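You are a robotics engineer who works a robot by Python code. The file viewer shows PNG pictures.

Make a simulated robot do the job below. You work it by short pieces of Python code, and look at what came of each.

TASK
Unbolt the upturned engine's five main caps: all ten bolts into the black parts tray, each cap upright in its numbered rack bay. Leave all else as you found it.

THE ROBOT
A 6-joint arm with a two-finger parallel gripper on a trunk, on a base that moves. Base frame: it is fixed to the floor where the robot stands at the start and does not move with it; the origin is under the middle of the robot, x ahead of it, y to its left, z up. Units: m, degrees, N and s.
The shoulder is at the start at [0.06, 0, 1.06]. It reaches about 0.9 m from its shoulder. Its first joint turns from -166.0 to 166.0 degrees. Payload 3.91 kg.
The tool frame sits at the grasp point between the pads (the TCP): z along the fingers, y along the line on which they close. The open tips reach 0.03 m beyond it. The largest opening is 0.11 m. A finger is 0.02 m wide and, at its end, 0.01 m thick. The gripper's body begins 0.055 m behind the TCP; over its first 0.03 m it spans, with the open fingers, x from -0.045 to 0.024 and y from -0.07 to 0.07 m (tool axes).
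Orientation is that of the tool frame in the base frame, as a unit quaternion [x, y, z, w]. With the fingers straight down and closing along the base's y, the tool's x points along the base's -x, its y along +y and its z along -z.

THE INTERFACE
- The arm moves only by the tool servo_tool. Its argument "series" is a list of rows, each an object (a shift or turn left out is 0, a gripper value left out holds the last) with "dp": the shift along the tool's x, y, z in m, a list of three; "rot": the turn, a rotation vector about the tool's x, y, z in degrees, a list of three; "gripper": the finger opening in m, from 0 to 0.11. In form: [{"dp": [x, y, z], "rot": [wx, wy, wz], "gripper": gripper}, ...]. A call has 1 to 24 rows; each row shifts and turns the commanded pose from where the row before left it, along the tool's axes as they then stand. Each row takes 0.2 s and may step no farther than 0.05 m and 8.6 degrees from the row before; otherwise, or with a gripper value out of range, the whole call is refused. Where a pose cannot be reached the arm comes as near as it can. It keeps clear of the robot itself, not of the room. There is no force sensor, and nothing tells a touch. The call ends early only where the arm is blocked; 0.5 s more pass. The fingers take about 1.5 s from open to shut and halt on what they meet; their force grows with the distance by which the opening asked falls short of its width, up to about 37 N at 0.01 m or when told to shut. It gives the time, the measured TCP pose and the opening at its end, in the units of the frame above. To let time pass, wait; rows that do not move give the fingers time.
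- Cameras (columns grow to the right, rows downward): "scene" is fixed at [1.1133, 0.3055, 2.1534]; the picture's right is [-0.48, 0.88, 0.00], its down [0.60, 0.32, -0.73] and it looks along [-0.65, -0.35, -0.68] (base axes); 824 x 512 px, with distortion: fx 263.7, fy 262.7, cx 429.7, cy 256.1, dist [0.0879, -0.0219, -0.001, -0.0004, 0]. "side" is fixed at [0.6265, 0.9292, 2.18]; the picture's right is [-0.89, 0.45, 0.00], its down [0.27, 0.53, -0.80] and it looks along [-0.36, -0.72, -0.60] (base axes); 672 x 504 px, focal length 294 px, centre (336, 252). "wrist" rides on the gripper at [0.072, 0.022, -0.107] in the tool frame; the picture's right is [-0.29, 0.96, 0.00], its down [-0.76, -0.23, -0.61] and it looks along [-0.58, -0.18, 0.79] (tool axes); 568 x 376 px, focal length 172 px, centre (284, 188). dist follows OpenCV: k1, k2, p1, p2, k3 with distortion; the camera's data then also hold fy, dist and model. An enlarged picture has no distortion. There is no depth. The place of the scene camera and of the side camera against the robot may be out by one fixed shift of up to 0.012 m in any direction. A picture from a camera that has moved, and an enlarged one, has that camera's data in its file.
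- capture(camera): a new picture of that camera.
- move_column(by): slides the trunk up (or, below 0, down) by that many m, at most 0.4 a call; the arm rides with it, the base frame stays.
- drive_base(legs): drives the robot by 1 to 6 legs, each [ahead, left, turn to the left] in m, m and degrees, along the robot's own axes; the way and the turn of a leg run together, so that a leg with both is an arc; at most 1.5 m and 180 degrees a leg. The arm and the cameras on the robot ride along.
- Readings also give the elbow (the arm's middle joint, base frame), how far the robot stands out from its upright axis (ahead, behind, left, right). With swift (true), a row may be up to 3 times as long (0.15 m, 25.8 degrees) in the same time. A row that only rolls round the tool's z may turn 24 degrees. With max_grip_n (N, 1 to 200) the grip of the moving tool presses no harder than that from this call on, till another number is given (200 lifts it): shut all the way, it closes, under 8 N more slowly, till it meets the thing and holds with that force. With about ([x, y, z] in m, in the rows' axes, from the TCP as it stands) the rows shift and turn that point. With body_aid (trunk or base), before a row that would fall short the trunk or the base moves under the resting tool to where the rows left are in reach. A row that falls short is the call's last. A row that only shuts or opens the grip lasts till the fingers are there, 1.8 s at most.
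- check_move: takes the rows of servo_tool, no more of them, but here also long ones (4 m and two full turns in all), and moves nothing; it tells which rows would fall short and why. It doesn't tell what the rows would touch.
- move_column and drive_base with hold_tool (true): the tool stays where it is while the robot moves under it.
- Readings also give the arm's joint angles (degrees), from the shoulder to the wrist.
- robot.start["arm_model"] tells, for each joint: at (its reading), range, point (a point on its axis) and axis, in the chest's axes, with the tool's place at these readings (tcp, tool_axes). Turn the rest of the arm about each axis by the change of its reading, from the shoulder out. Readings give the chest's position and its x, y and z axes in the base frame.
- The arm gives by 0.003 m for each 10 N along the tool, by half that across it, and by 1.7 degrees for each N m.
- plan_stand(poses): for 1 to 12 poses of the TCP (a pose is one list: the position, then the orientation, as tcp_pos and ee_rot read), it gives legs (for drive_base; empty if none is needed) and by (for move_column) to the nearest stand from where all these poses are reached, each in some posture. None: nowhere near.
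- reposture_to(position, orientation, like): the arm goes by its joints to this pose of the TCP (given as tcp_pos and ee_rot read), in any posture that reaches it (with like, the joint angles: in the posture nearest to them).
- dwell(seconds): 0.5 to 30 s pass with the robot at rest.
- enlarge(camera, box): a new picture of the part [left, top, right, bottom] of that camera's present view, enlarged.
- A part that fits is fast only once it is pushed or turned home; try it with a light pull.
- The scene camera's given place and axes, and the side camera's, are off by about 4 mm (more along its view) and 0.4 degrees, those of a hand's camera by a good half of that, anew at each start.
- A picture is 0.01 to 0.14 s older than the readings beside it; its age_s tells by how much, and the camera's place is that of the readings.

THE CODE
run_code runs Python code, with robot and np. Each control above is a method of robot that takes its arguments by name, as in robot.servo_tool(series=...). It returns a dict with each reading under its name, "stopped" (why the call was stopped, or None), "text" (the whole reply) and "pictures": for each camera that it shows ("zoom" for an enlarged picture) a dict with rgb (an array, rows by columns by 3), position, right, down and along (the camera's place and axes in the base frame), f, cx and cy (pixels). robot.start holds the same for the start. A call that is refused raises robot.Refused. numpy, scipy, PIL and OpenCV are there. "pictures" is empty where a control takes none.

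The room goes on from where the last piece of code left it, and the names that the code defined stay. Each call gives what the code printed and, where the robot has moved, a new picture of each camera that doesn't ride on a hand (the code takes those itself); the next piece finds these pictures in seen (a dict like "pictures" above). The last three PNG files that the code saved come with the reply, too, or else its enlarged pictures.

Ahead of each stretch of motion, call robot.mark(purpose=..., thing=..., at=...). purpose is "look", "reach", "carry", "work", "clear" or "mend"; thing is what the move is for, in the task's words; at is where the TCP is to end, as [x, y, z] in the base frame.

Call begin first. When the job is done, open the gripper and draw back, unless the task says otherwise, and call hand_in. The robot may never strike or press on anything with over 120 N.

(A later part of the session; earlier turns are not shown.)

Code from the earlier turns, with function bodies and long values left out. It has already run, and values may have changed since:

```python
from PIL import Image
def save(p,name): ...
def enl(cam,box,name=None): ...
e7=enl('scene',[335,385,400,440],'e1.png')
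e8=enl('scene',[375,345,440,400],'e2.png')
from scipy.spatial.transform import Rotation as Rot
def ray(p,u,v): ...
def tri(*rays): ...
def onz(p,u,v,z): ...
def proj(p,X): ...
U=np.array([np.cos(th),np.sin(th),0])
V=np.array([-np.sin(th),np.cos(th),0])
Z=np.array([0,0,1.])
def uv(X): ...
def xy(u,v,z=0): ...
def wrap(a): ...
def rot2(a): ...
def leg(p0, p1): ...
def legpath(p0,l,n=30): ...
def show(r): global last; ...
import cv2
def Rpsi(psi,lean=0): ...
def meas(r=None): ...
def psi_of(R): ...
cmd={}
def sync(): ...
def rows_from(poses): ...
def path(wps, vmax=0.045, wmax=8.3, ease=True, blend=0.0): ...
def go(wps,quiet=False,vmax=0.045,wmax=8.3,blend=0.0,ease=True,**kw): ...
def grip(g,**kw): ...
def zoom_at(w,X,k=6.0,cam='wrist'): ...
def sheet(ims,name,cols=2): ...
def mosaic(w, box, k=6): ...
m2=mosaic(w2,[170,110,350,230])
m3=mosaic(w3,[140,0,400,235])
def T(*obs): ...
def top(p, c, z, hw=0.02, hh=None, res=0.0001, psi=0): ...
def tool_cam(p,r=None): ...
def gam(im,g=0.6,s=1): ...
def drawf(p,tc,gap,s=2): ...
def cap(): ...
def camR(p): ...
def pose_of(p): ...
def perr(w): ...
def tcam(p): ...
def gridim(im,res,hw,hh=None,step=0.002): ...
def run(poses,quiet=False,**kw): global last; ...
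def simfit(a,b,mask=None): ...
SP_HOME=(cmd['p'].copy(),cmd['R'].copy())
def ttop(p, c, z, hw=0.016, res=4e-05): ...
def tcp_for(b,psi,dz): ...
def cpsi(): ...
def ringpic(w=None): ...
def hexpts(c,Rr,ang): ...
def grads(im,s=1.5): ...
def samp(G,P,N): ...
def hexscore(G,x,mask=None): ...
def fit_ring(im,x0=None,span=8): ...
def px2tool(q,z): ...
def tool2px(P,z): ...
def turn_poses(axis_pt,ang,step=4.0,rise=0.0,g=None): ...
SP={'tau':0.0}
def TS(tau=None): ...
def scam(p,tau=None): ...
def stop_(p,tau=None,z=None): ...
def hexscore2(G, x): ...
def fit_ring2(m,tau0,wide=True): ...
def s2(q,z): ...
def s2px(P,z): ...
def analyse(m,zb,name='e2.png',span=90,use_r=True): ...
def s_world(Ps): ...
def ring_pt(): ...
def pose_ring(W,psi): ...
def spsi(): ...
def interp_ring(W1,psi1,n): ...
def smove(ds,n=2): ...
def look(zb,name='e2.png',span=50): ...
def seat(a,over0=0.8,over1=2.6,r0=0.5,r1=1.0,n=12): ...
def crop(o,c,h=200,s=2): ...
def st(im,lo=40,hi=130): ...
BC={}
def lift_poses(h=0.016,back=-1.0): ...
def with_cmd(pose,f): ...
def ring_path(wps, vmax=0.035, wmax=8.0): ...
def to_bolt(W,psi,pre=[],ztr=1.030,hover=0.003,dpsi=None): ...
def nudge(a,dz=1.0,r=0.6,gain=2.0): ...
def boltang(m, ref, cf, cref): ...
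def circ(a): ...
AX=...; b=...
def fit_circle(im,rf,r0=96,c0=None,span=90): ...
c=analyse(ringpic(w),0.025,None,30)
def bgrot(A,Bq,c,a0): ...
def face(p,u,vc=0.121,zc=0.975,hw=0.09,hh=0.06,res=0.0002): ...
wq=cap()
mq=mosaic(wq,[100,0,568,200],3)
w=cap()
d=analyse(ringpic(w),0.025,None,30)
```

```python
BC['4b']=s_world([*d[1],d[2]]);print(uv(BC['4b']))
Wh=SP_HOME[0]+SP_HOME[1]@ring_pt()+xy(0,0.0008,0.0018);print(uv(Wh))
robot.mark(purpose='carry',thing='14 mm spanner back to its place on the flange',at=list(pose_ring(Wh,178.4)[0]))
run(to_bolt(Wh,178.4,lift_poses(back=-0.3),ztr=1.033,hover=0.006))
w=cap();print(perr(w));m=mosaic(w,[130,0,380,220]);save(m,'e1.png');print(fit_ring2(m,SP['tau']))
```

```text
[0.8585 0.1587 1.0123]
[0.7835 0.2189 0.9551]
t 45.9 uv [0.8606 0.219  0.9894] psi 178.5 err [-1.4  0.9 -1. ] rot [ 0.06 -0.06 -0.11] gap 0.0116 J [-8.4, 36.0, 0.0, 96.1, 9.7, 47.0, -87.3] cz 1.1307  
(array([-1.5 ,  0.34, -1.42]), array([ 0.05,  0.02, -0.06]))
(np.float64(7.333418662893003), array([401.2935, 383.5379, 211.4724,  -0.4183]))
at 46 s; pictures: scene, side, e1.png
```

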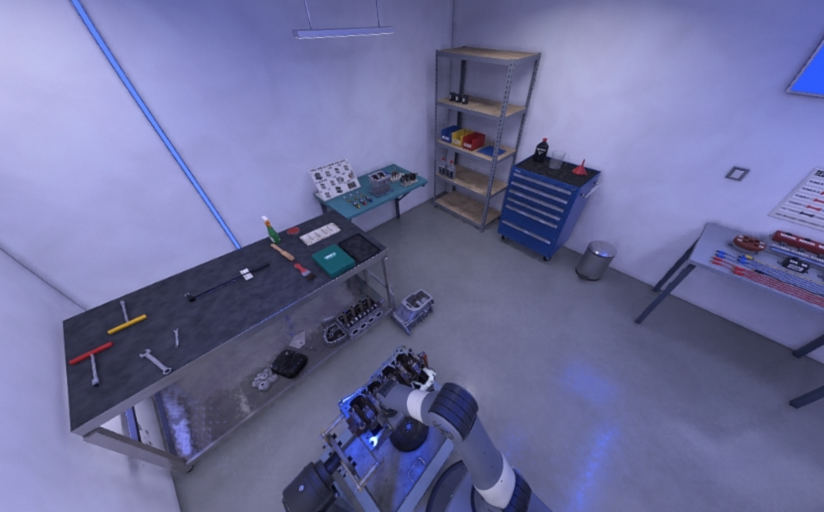

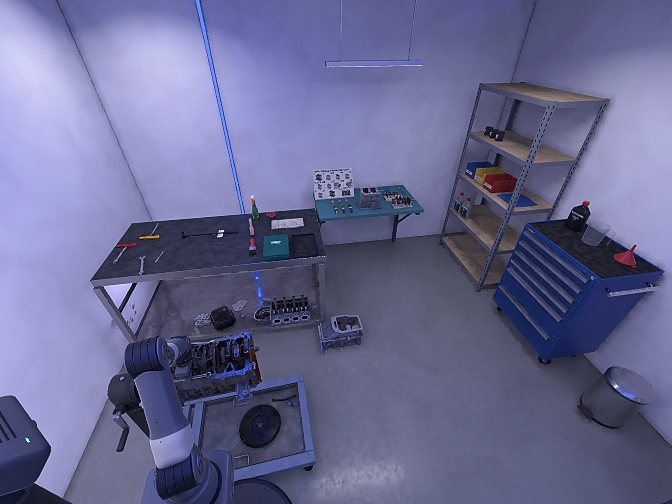

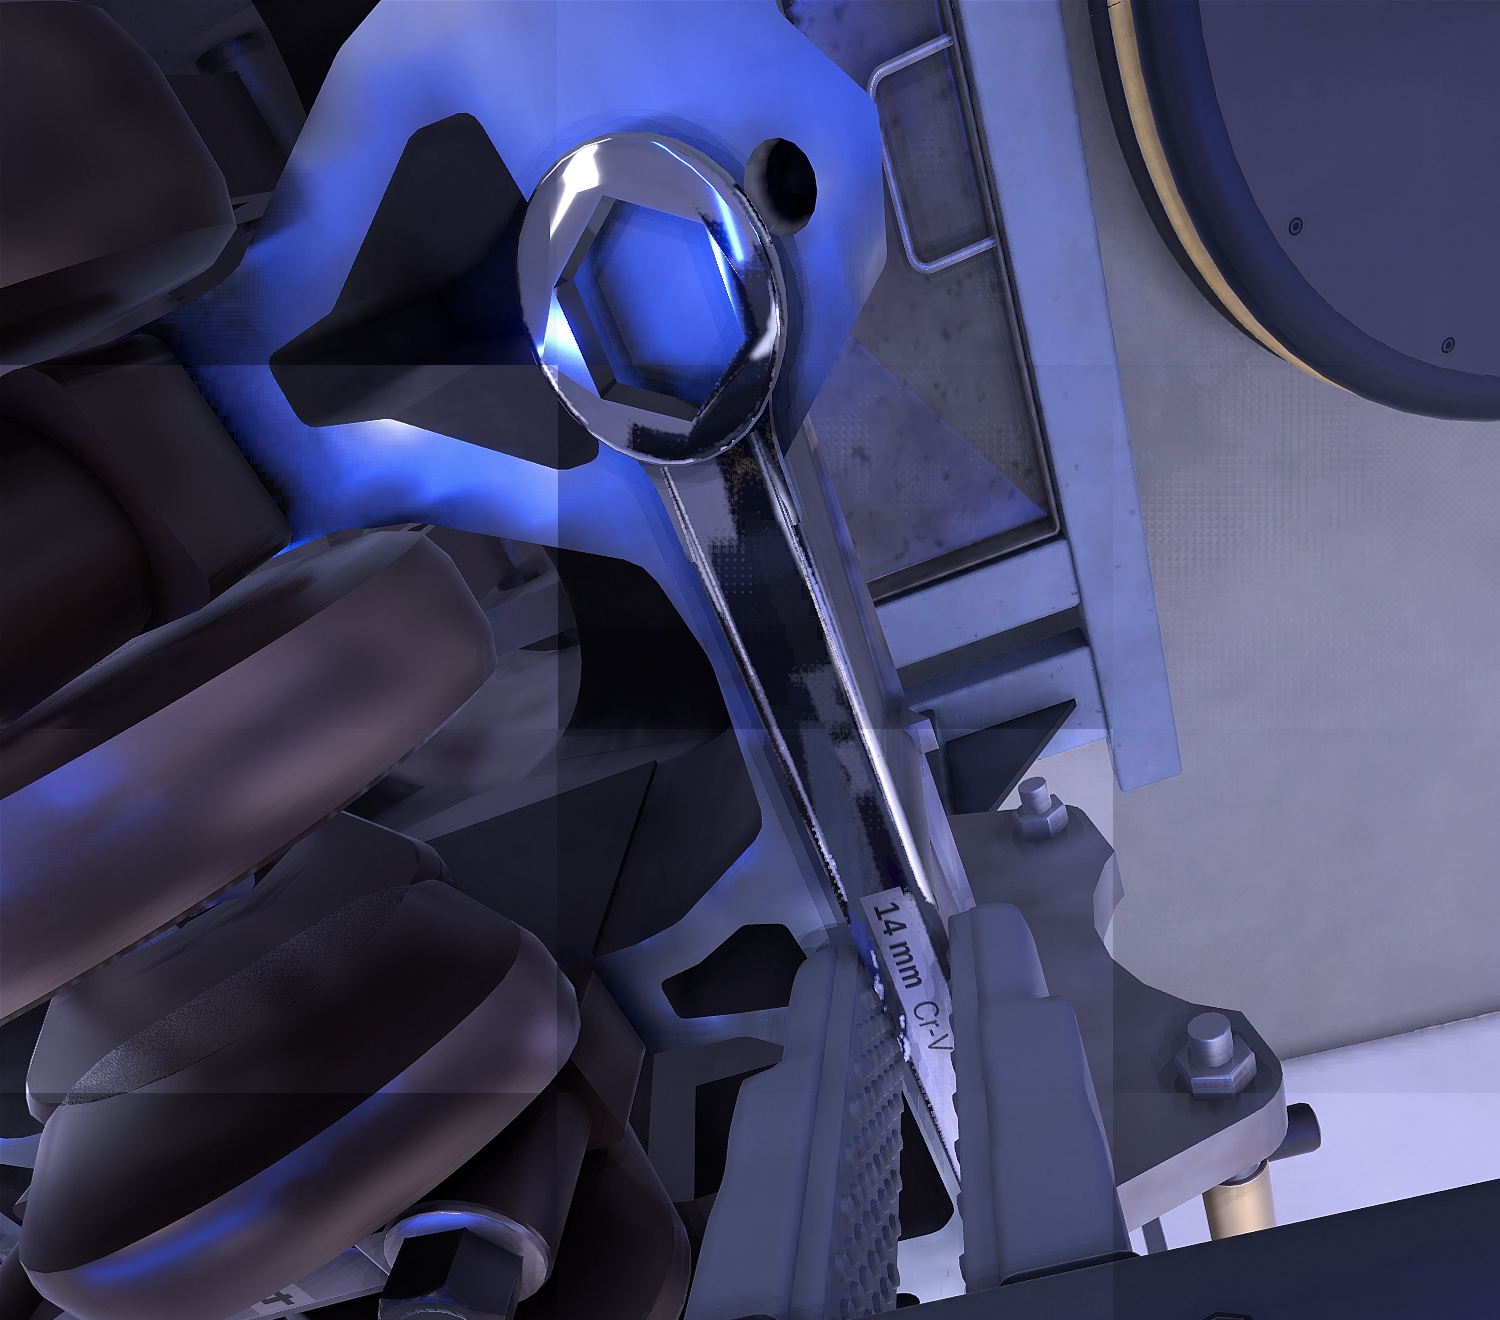

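```python
p=cmd['p']+xy(0.0008,-0.0005,-0.0058)
run([(cmd['p']*.5+p*.5,cmd['R'],None),(p,cmd['R'],None),(p,cmd['R'],0.024)])
robot.mark(purpose='reach',thing='far bolt of cap 5',at=list(xy(0.939,0.086,1.036)))
p0=cmd['p'].copy()
go([(p0+Z*0.04,None,None),(p0+xy(0.005,-0.01,0.095),Rpsi(165),None),(xy(0.89,0.16,1.10),Rpsi(125),None)],blend=0.5)
w=cap();print(perr(w));m10=mosaic(w,[60,0,500,240],4);save(m10,'e1.png');print(uv(np.array(w['position'])))
sheet([face(mq,0.870),face(mq,0.911),face(m10,0.870),face(m10,0.911)],'e2.png')
```

```text
t 46.8 uv [0.8608 0.2187 0.9848] psi 178.6 err [-2.   1.2  0.2] rot [ 0.08  0.17 -0.24] gap 0.0238 J [-8.5, 36.9, 0.0, 96.0, 9.8, 46.3, -87.3] cz 1.1307  
t 49.0 uv [0.8894 0.1595 1.0988] psi 124.9 err [-0.6 -0.5 -1.2] rot [0.13 0.19 0.05] gap 0.0238 J [-13.7, 34.7, 0.0, 75.1, -0.1, 70.2, -21.7] cz 1.1307  
(array([-1.17, -0.81, -2.09]), array([0.09, 0.02, 0.13]))
[0.866  0.2306 1.2051]
at 49 s; pictures: scene, side, e1.png, e2.png
```

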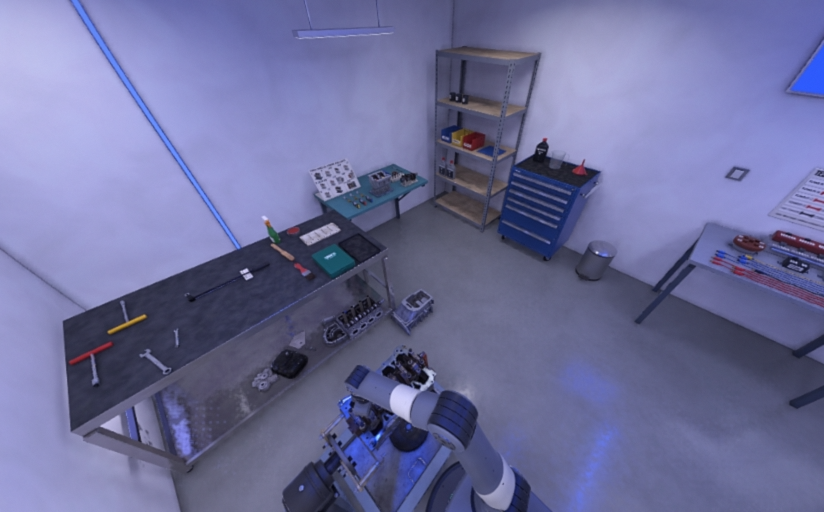

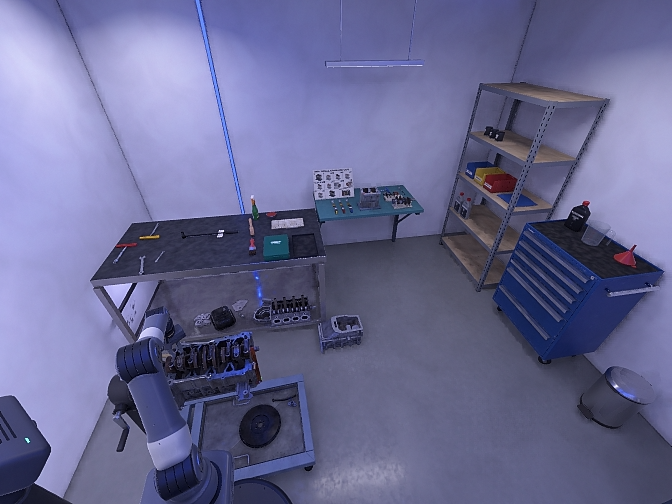

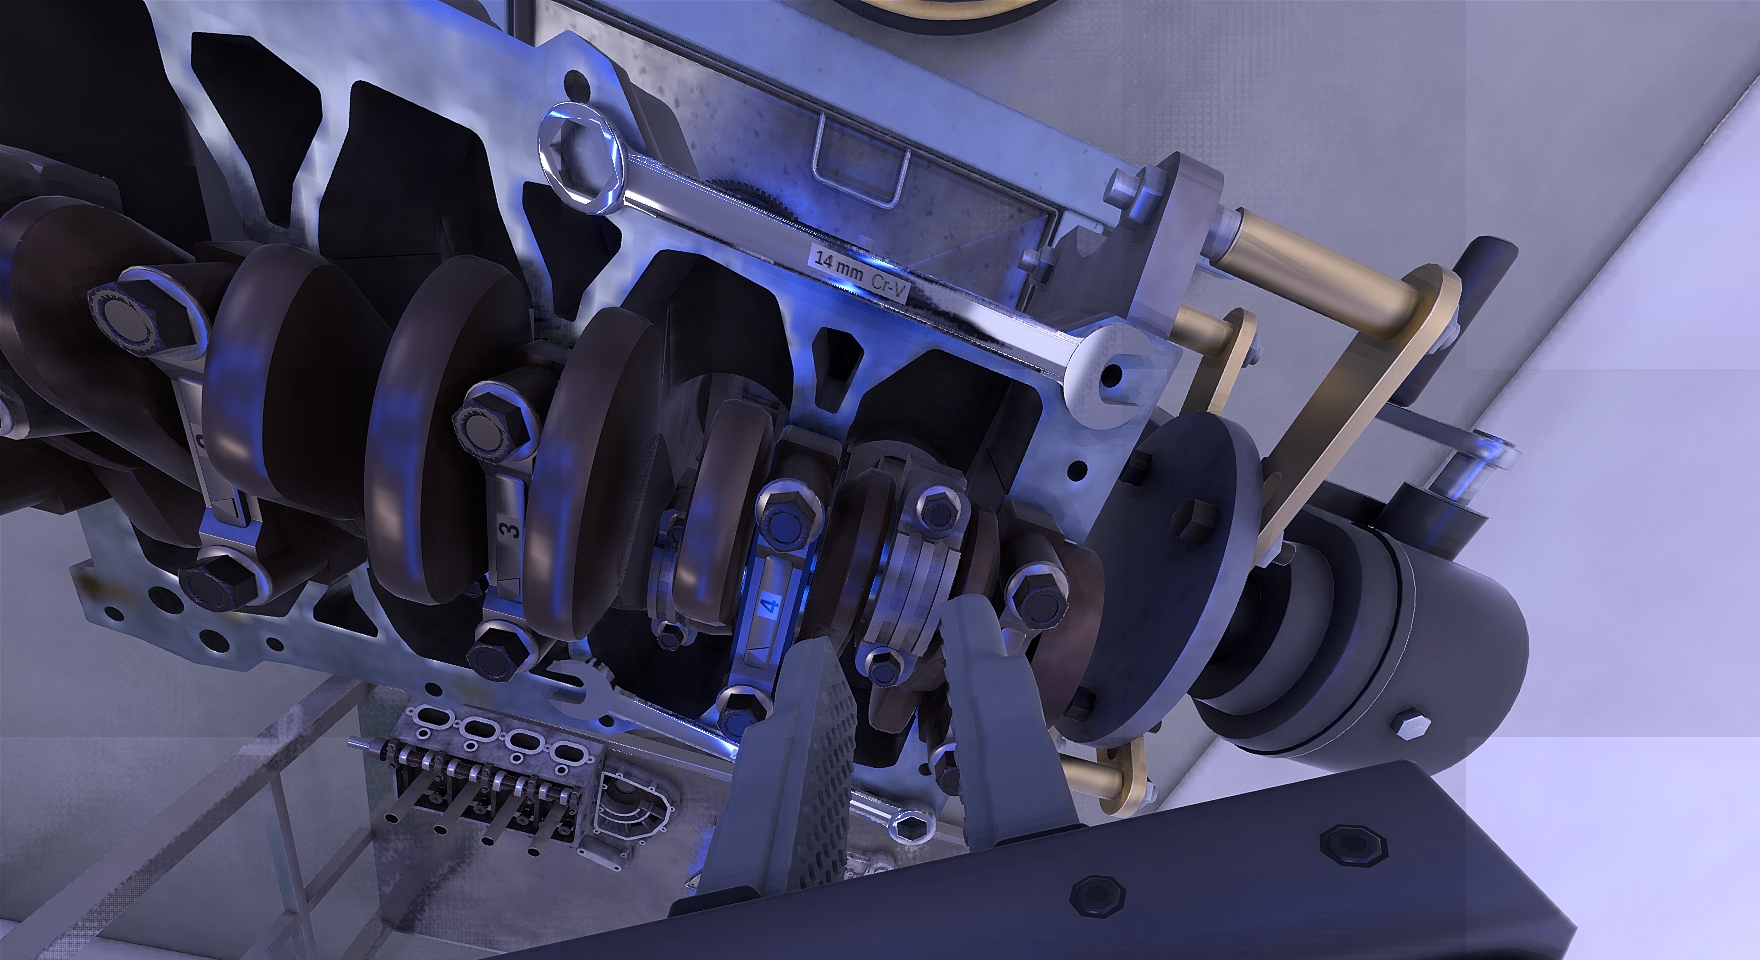

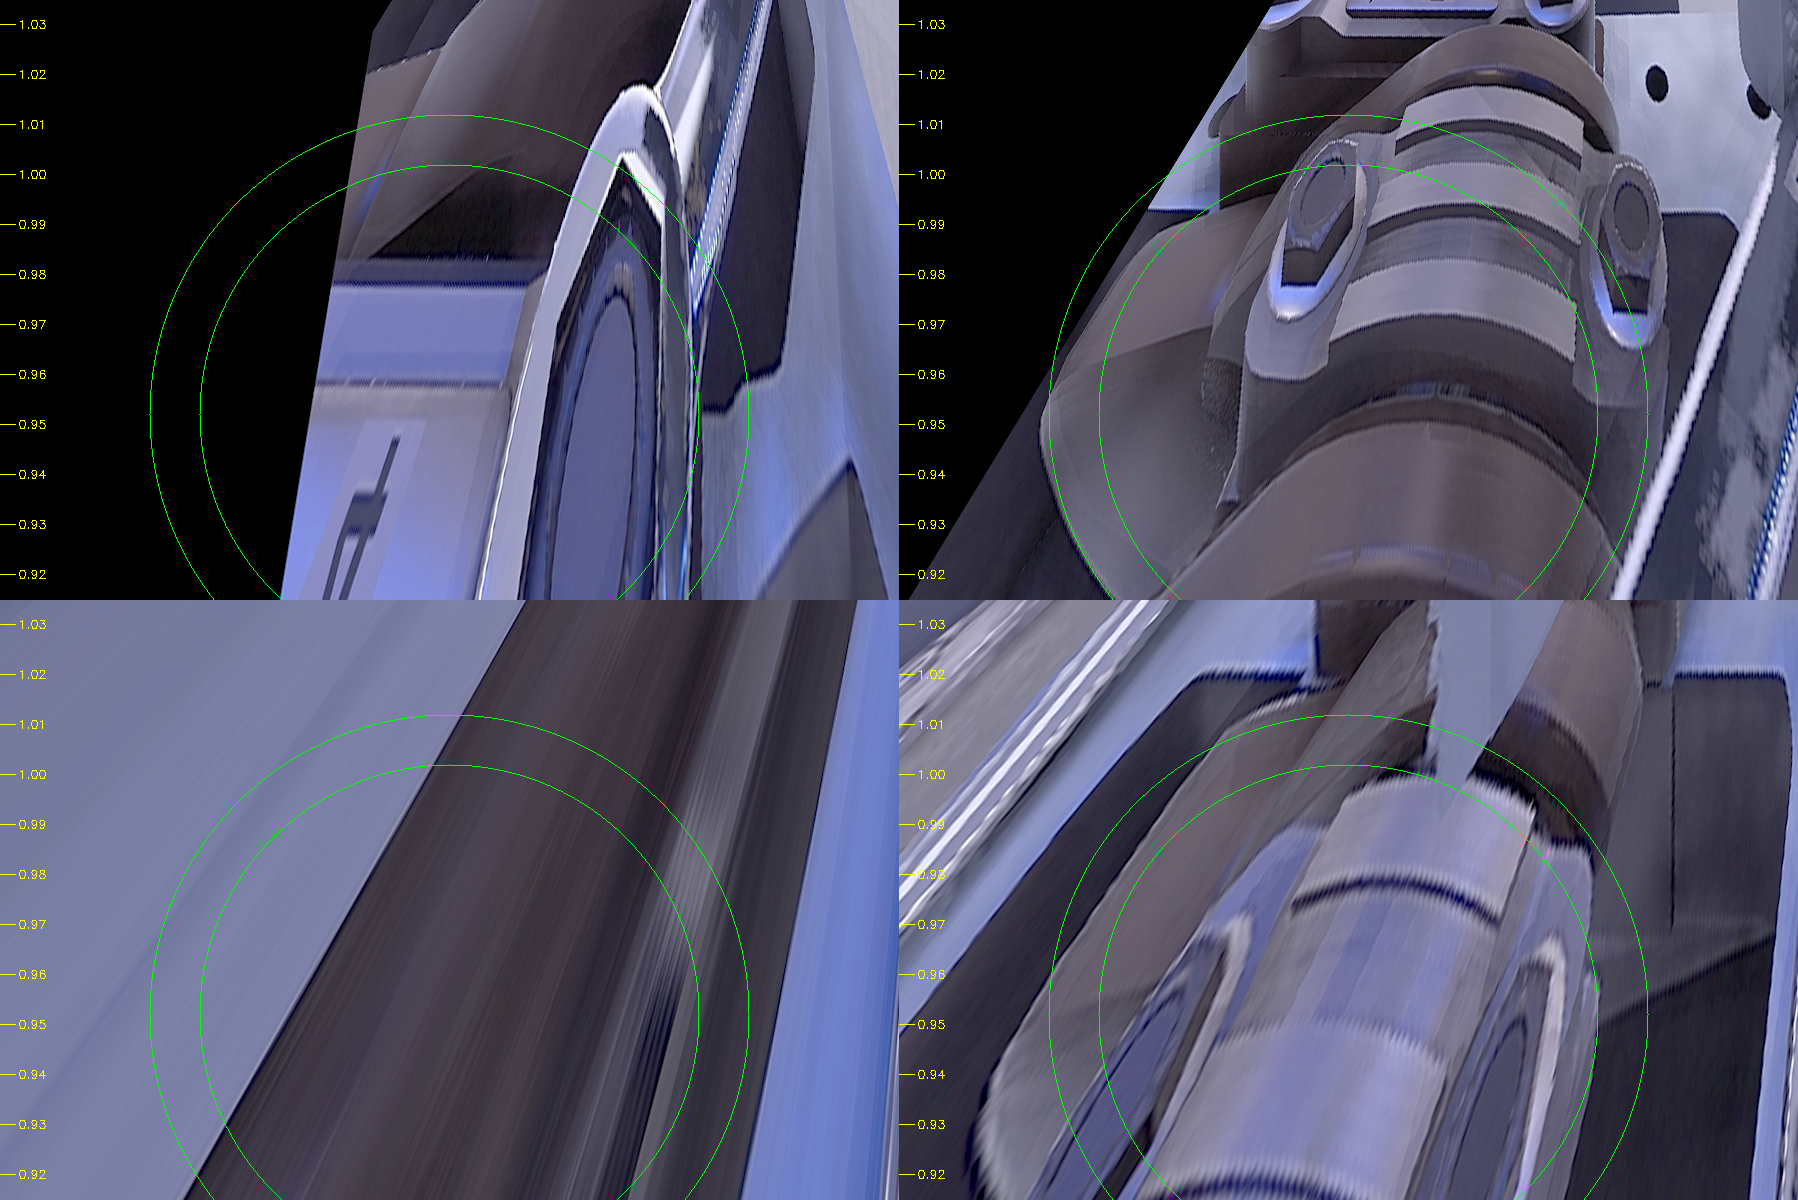

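```python
m10=mosaic(w,[60,20,360,230],6)
sheet([face(m10,0.7635),face(m10,0.804),face(m10,0.723),face(m10,0.683)],'e2.png')
Image.fromarray(gam(top(m10,(0.79,0.121),1.012,0.17,0.07,0.0002),0.55)).save('e1.png')
sx=enl('scene',[345,350,425,430])
sx1=enl('scene',[375,345,440,400]);sx2=enl('scene',[350,370,415,425])
Image.fromarray(np.vstack([gam(top(e8,(0.70,0.116),0.993,0.12,0.07,0.0002),0.55),gam(top(e7,(0.87,0.116),0.993,0.12,0.07,0.0002),0.55)])).save('e3.png')
```

```text
at 49 s; pictures: e2.png, e1.png, e3.png
```

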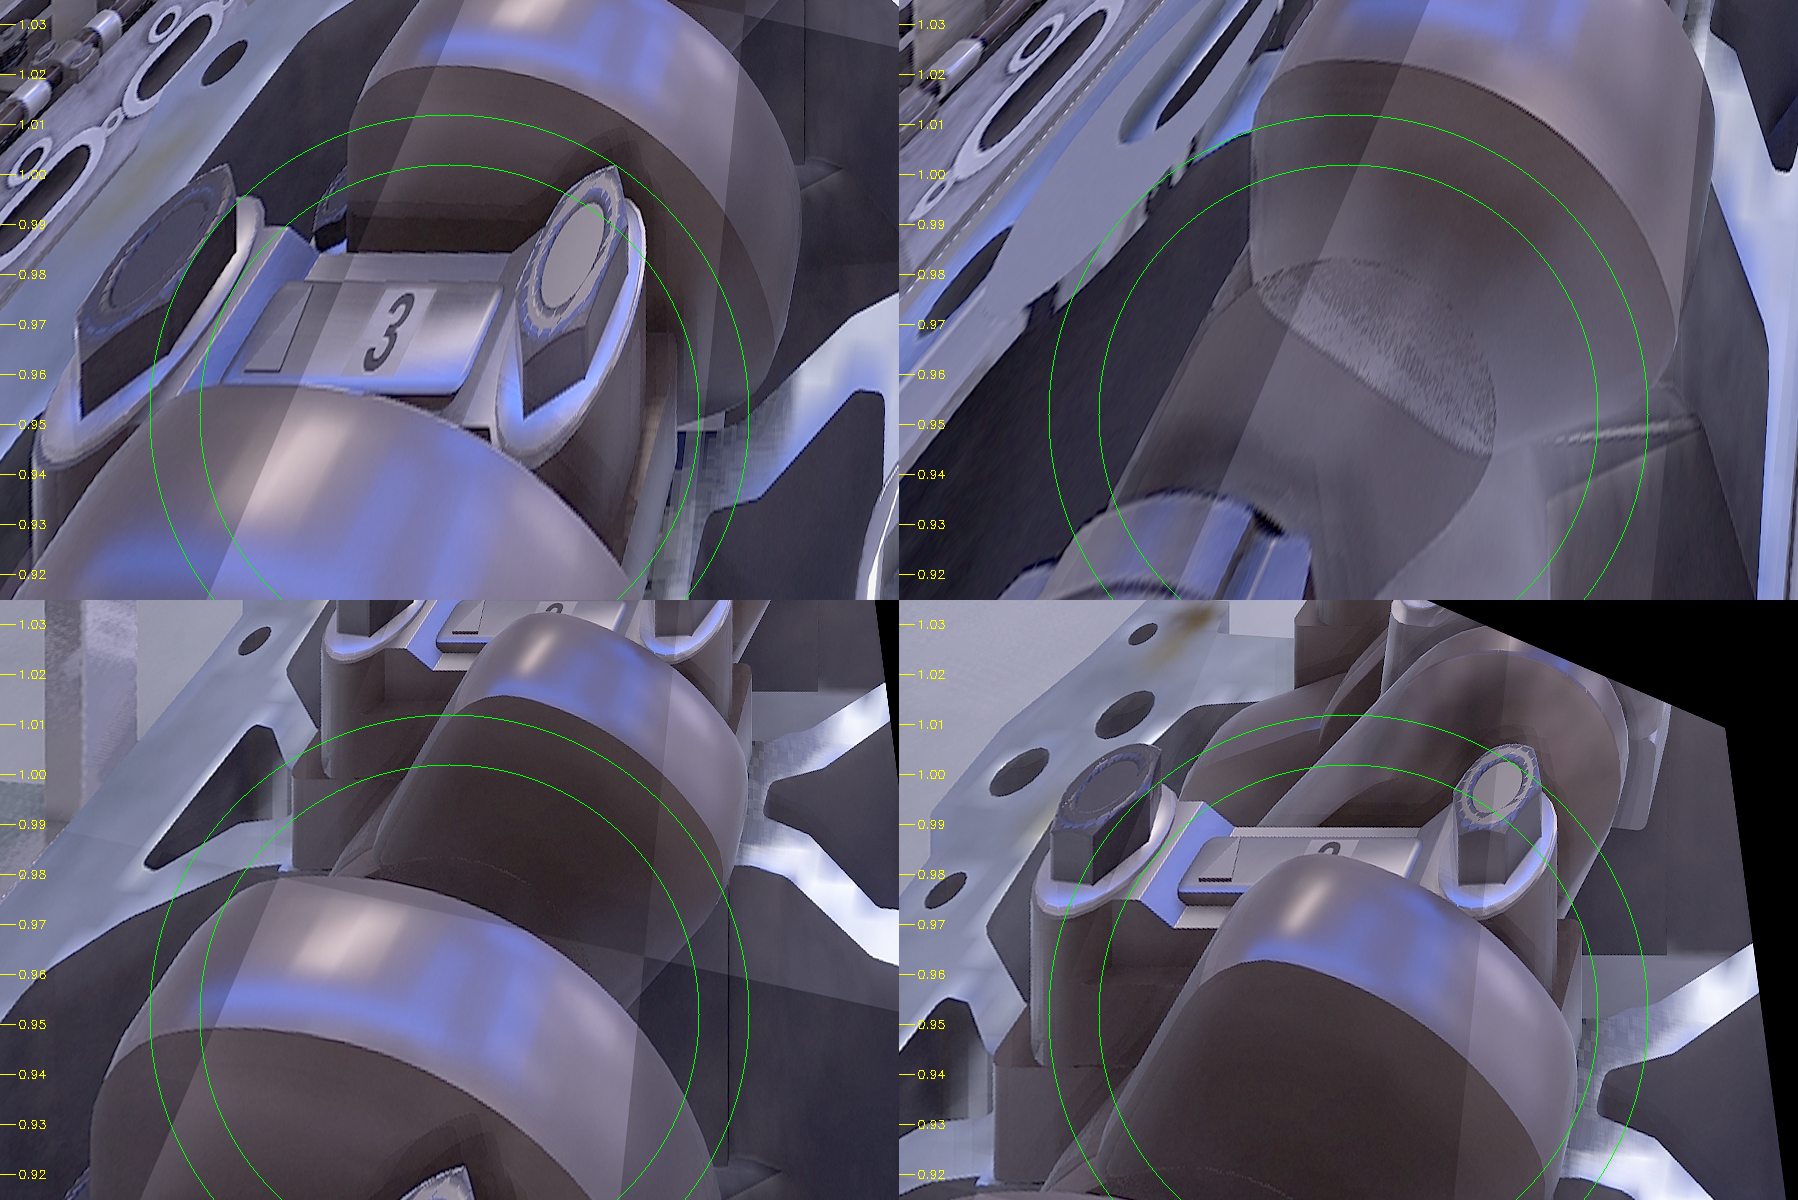

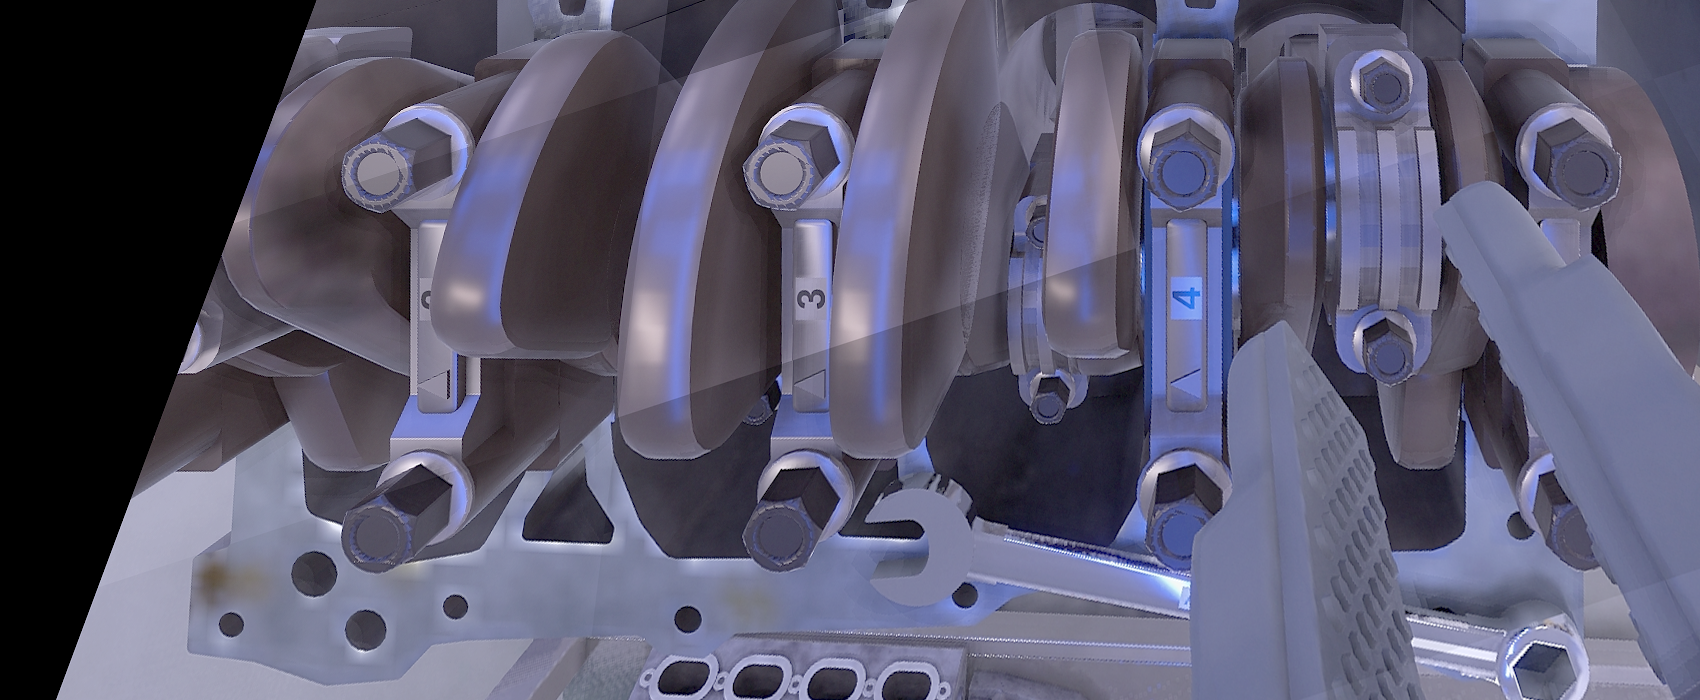

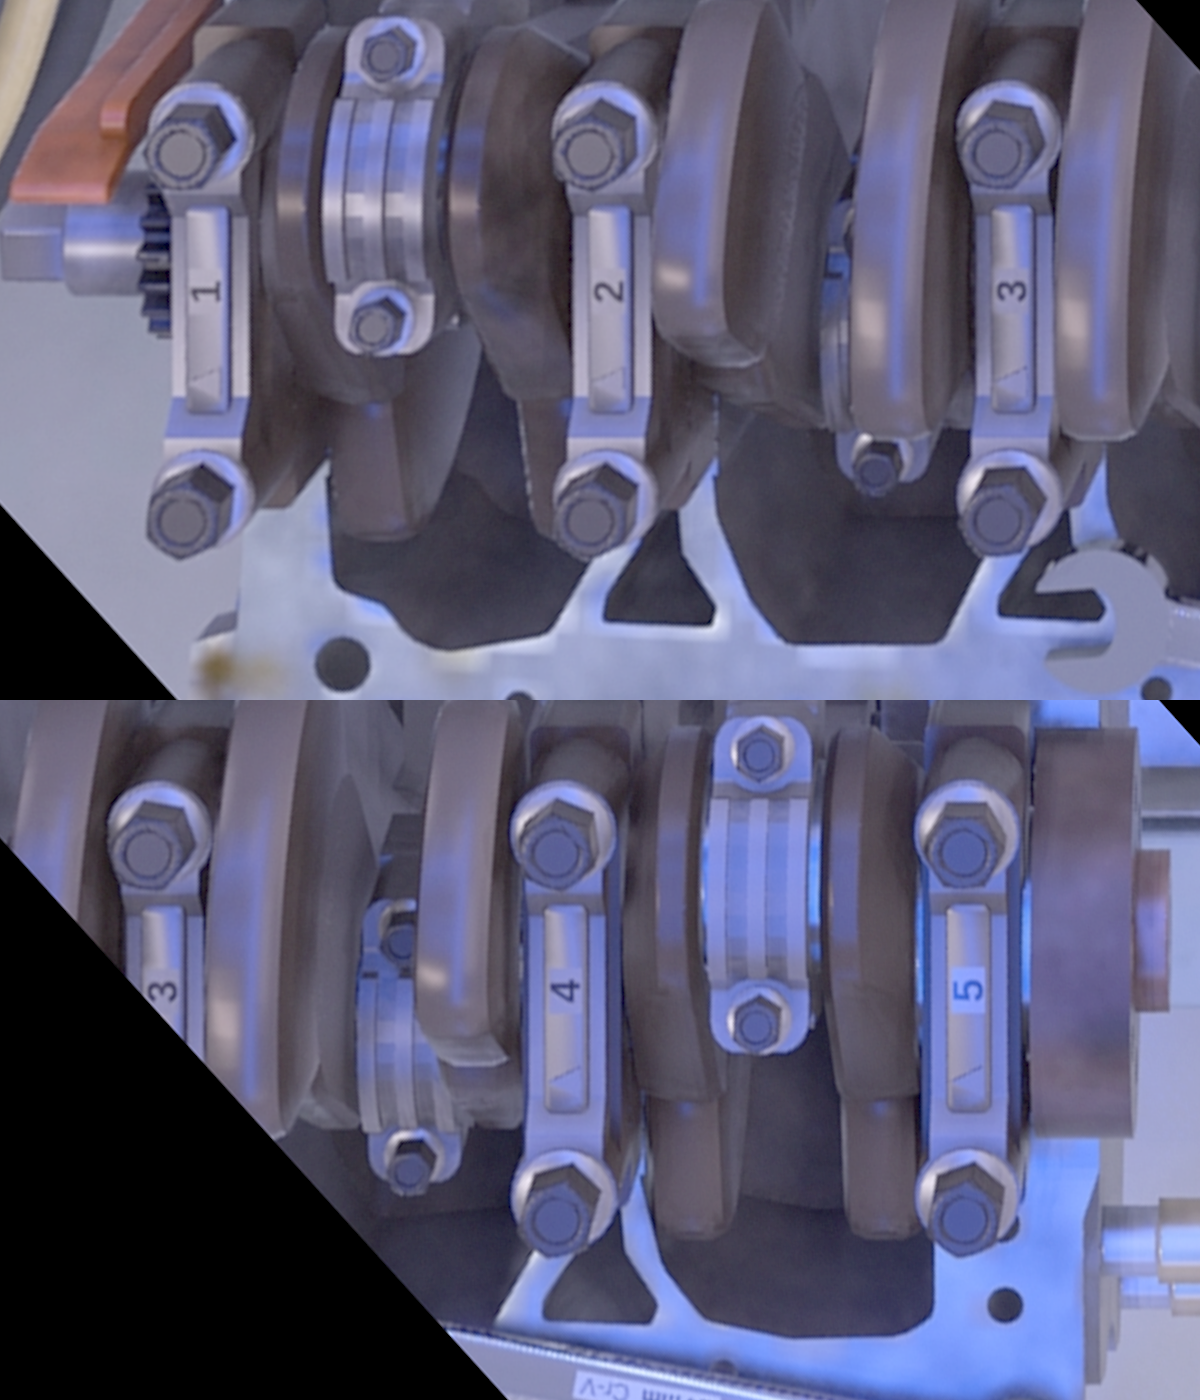

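```python
BP={f'{i}{s}':np.array([0.8573+(i-4)*0.0805,0.1573 if s=='b' else 0.0847,1.0125]) for i in range(1,6) for s in 'ab'}
def bw(k,z): return xy(BP[k][0],BP[k][1],z)
go([(bw('5a',1.07),-39-125,None),(bw('5a',1.049),None,None)],wmax=17,blend=0.4,swift=True)
def between(zt,name='e2.png',gap=None):
    w=cap();m=mosaic(w,[235,130,330,215]);im=gam(ttop(m,(0,0),zt,0.02,0.00005),0.5).copy()
    cv2.circle(im,(400,400),85,(0,255,0),1);cv2.polylines(im,[hexpts((400,400),161.6,0).astype(np.int32)],False,(255,255,0),1)
    if name: Image.fromarray(im).save(name)
    return m,im
m,im=between(0.035);print(perr(m))
```

```text
t 51.7 uv [0.9363 0.0837 1.0472] psi -38.9 err [-1.5 -1.  -1.8] rot [ 0.15  0.05 -0.14] gap 0.0238 J [-16.6, 50.6, 0.0, 57.2, 0.2, 72.2, 145.0] cz 1.1307  
(array([-1.42, -0.02, -2.84]), array([ 0.18,  0.01, -0.07]))
at 52 s; pictures: scene, side, e2.png
```

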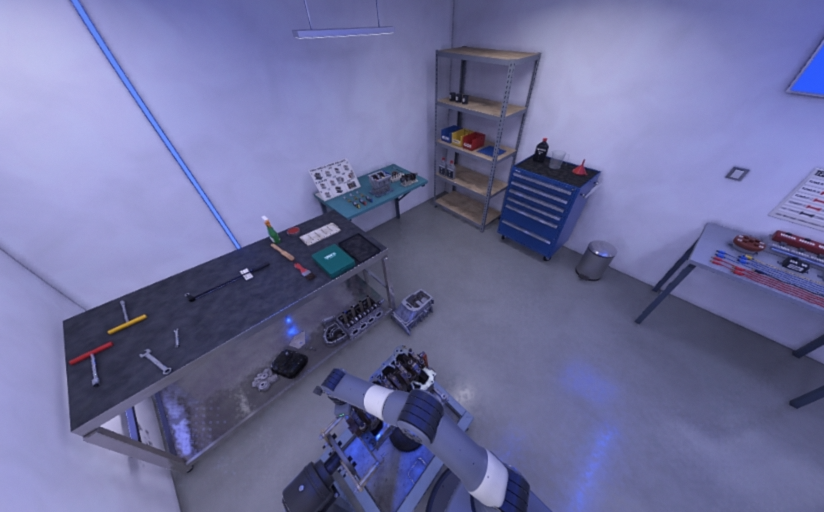

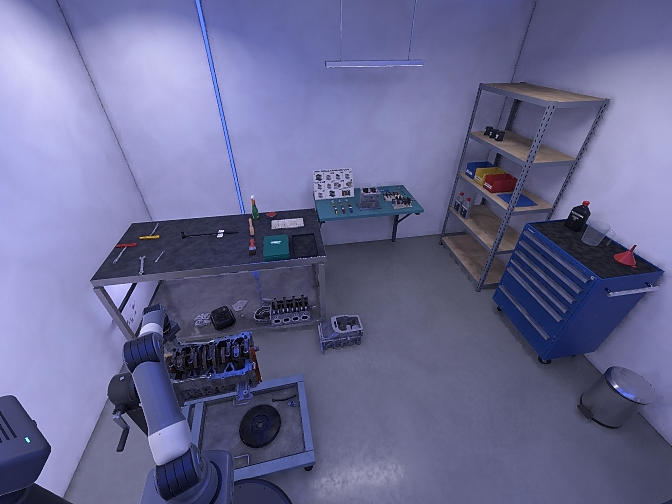

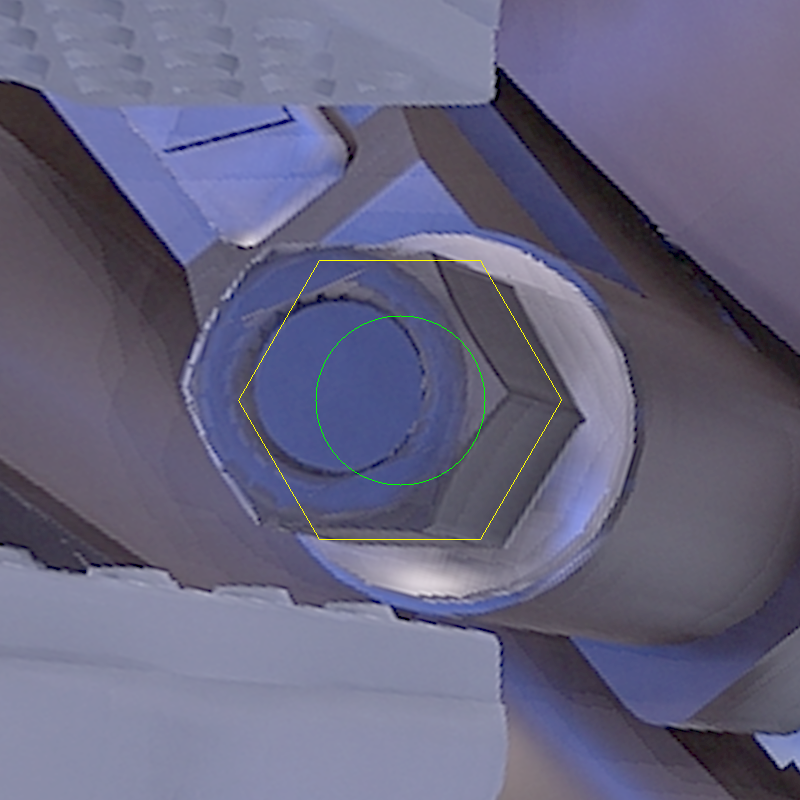

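```python
def roll_poses(ang,step=23.5,rise=0.0,g=None,first=None):
    n=int(np.ceil(abs(ang)/step-1e-9));out=[]
    for i in range(1,n+1):
        out.append((cmd['p']+Z*rise*i/n,Rot.from_rotvec(Z*np.radians(ang*i/n)).as_matrix()@cmd['R'],g))
    return out
p=cmd['p']+xy(-0.0006,0.0008,-0.0105)
run([(cmd['p']*.5+p*.5,cmd['R'],None),(p,cmd['R'],0.02),(p,cmd['R'],0.0)])
m,i1=between(0.0235,None)
robot.mark(purpose='work',thing='far bolt of cap 5, unscrew it',at=list(cmd['p']))
run(roll_poses(24,8))
m,i2=between(0.0235,None);sheet([i1,i2],'e2.png')
```

```text
t 52.9 uv [0.9367 0.0864 1.0364] psi -38.9 err [-0.5  0.9 -2.1] rot [ 0.36 -0.05 -0.14] gap 0.013 J [-16.6, 51.3, 0.0, 57.9, 0.2, 70.9, 144.9] cz 1.1307  
t 53.9 uv [0.9368 0.0865 1.0365] psi -14.9 err [-0.4  1.  -2. ] rot [ 0.25  0.05 -0.11] gap 0.0129 J [-16.6, 51.3, 0.0, 57.8, 0.2, 71.1, 121.0] cz 1.1306
at 54 s; pictures: scene, side, e2.png
```

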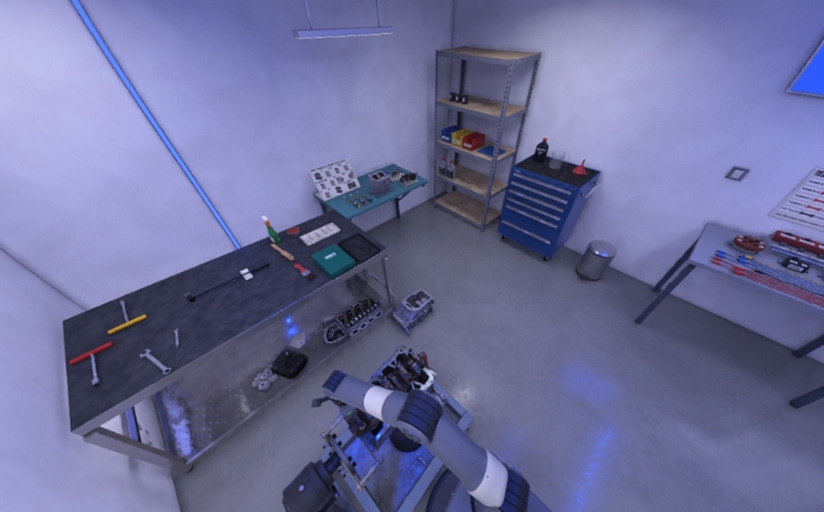

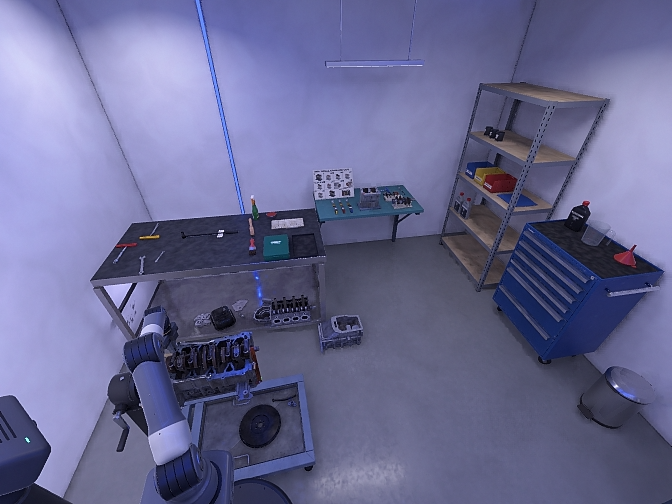

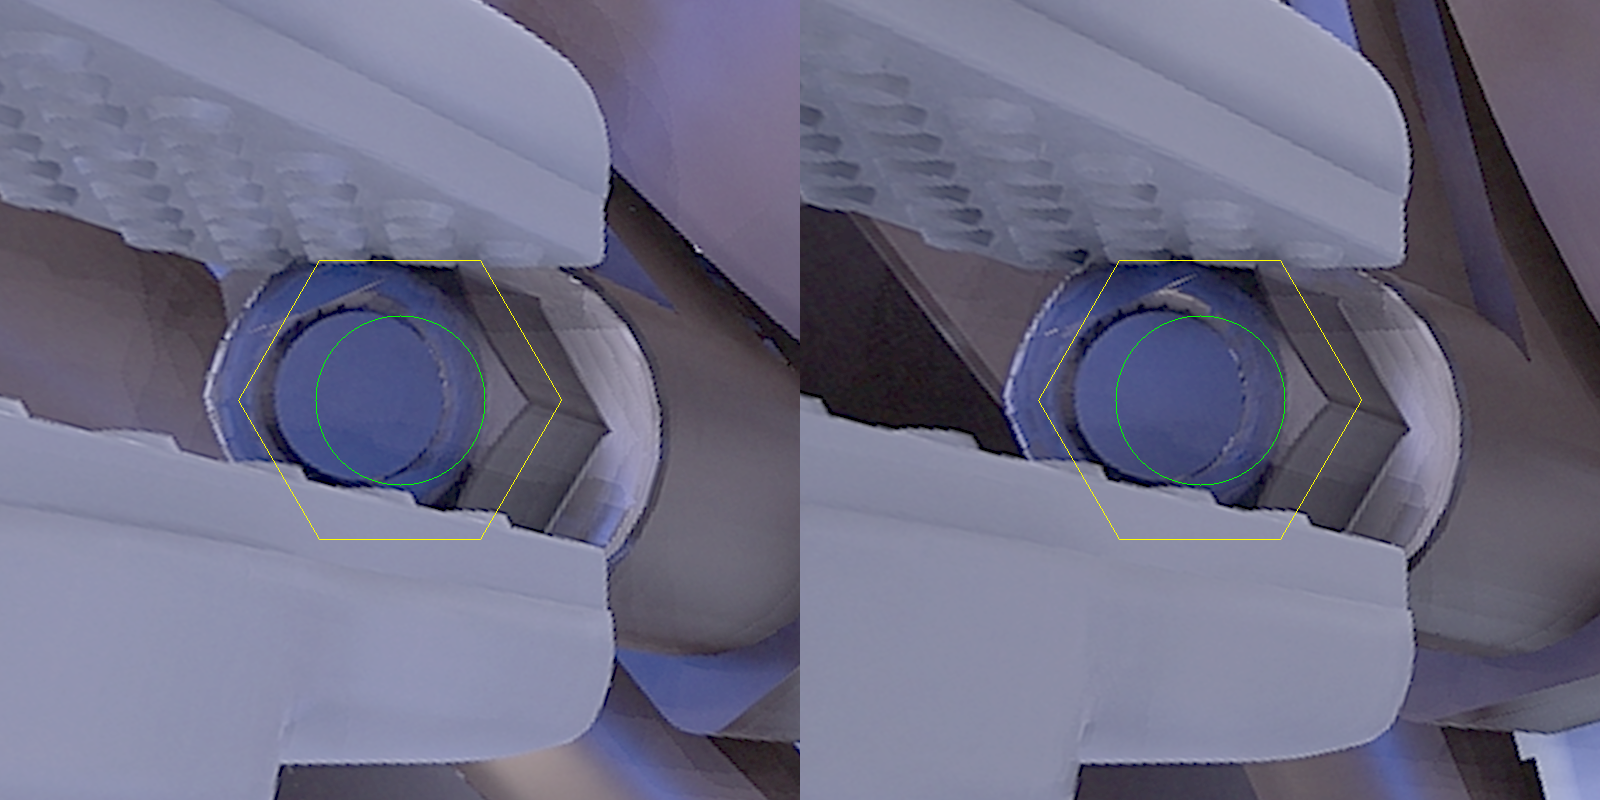

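```python
run(roll_poses(288,23.9,rise=0.0012))
m,i3=between(0.0235,None);sheet([i2,i3],'e2.png');print(perr(m))
w=cap();m=mosaic(w,[200,100,380,230]);save(m,'e1.png')
```

```text
t 56.9 uv [0.9368 0.0853 1.0373] psi -86.8 err [-0.4 -0.2 -2.4] rot [ 0.06 -0.25 -0.21] gap 0.0129 J [-16.5, 51.1, 0.0, 57.9, 0.2, 71.1, -167.4] cz 1.1293  
(array([-0.22,  0.05, -1.81]), array([ 0.24, -0.32, -0.3 ]))
at 57 s; pictures: scene, side, e2.png, e1.png
```

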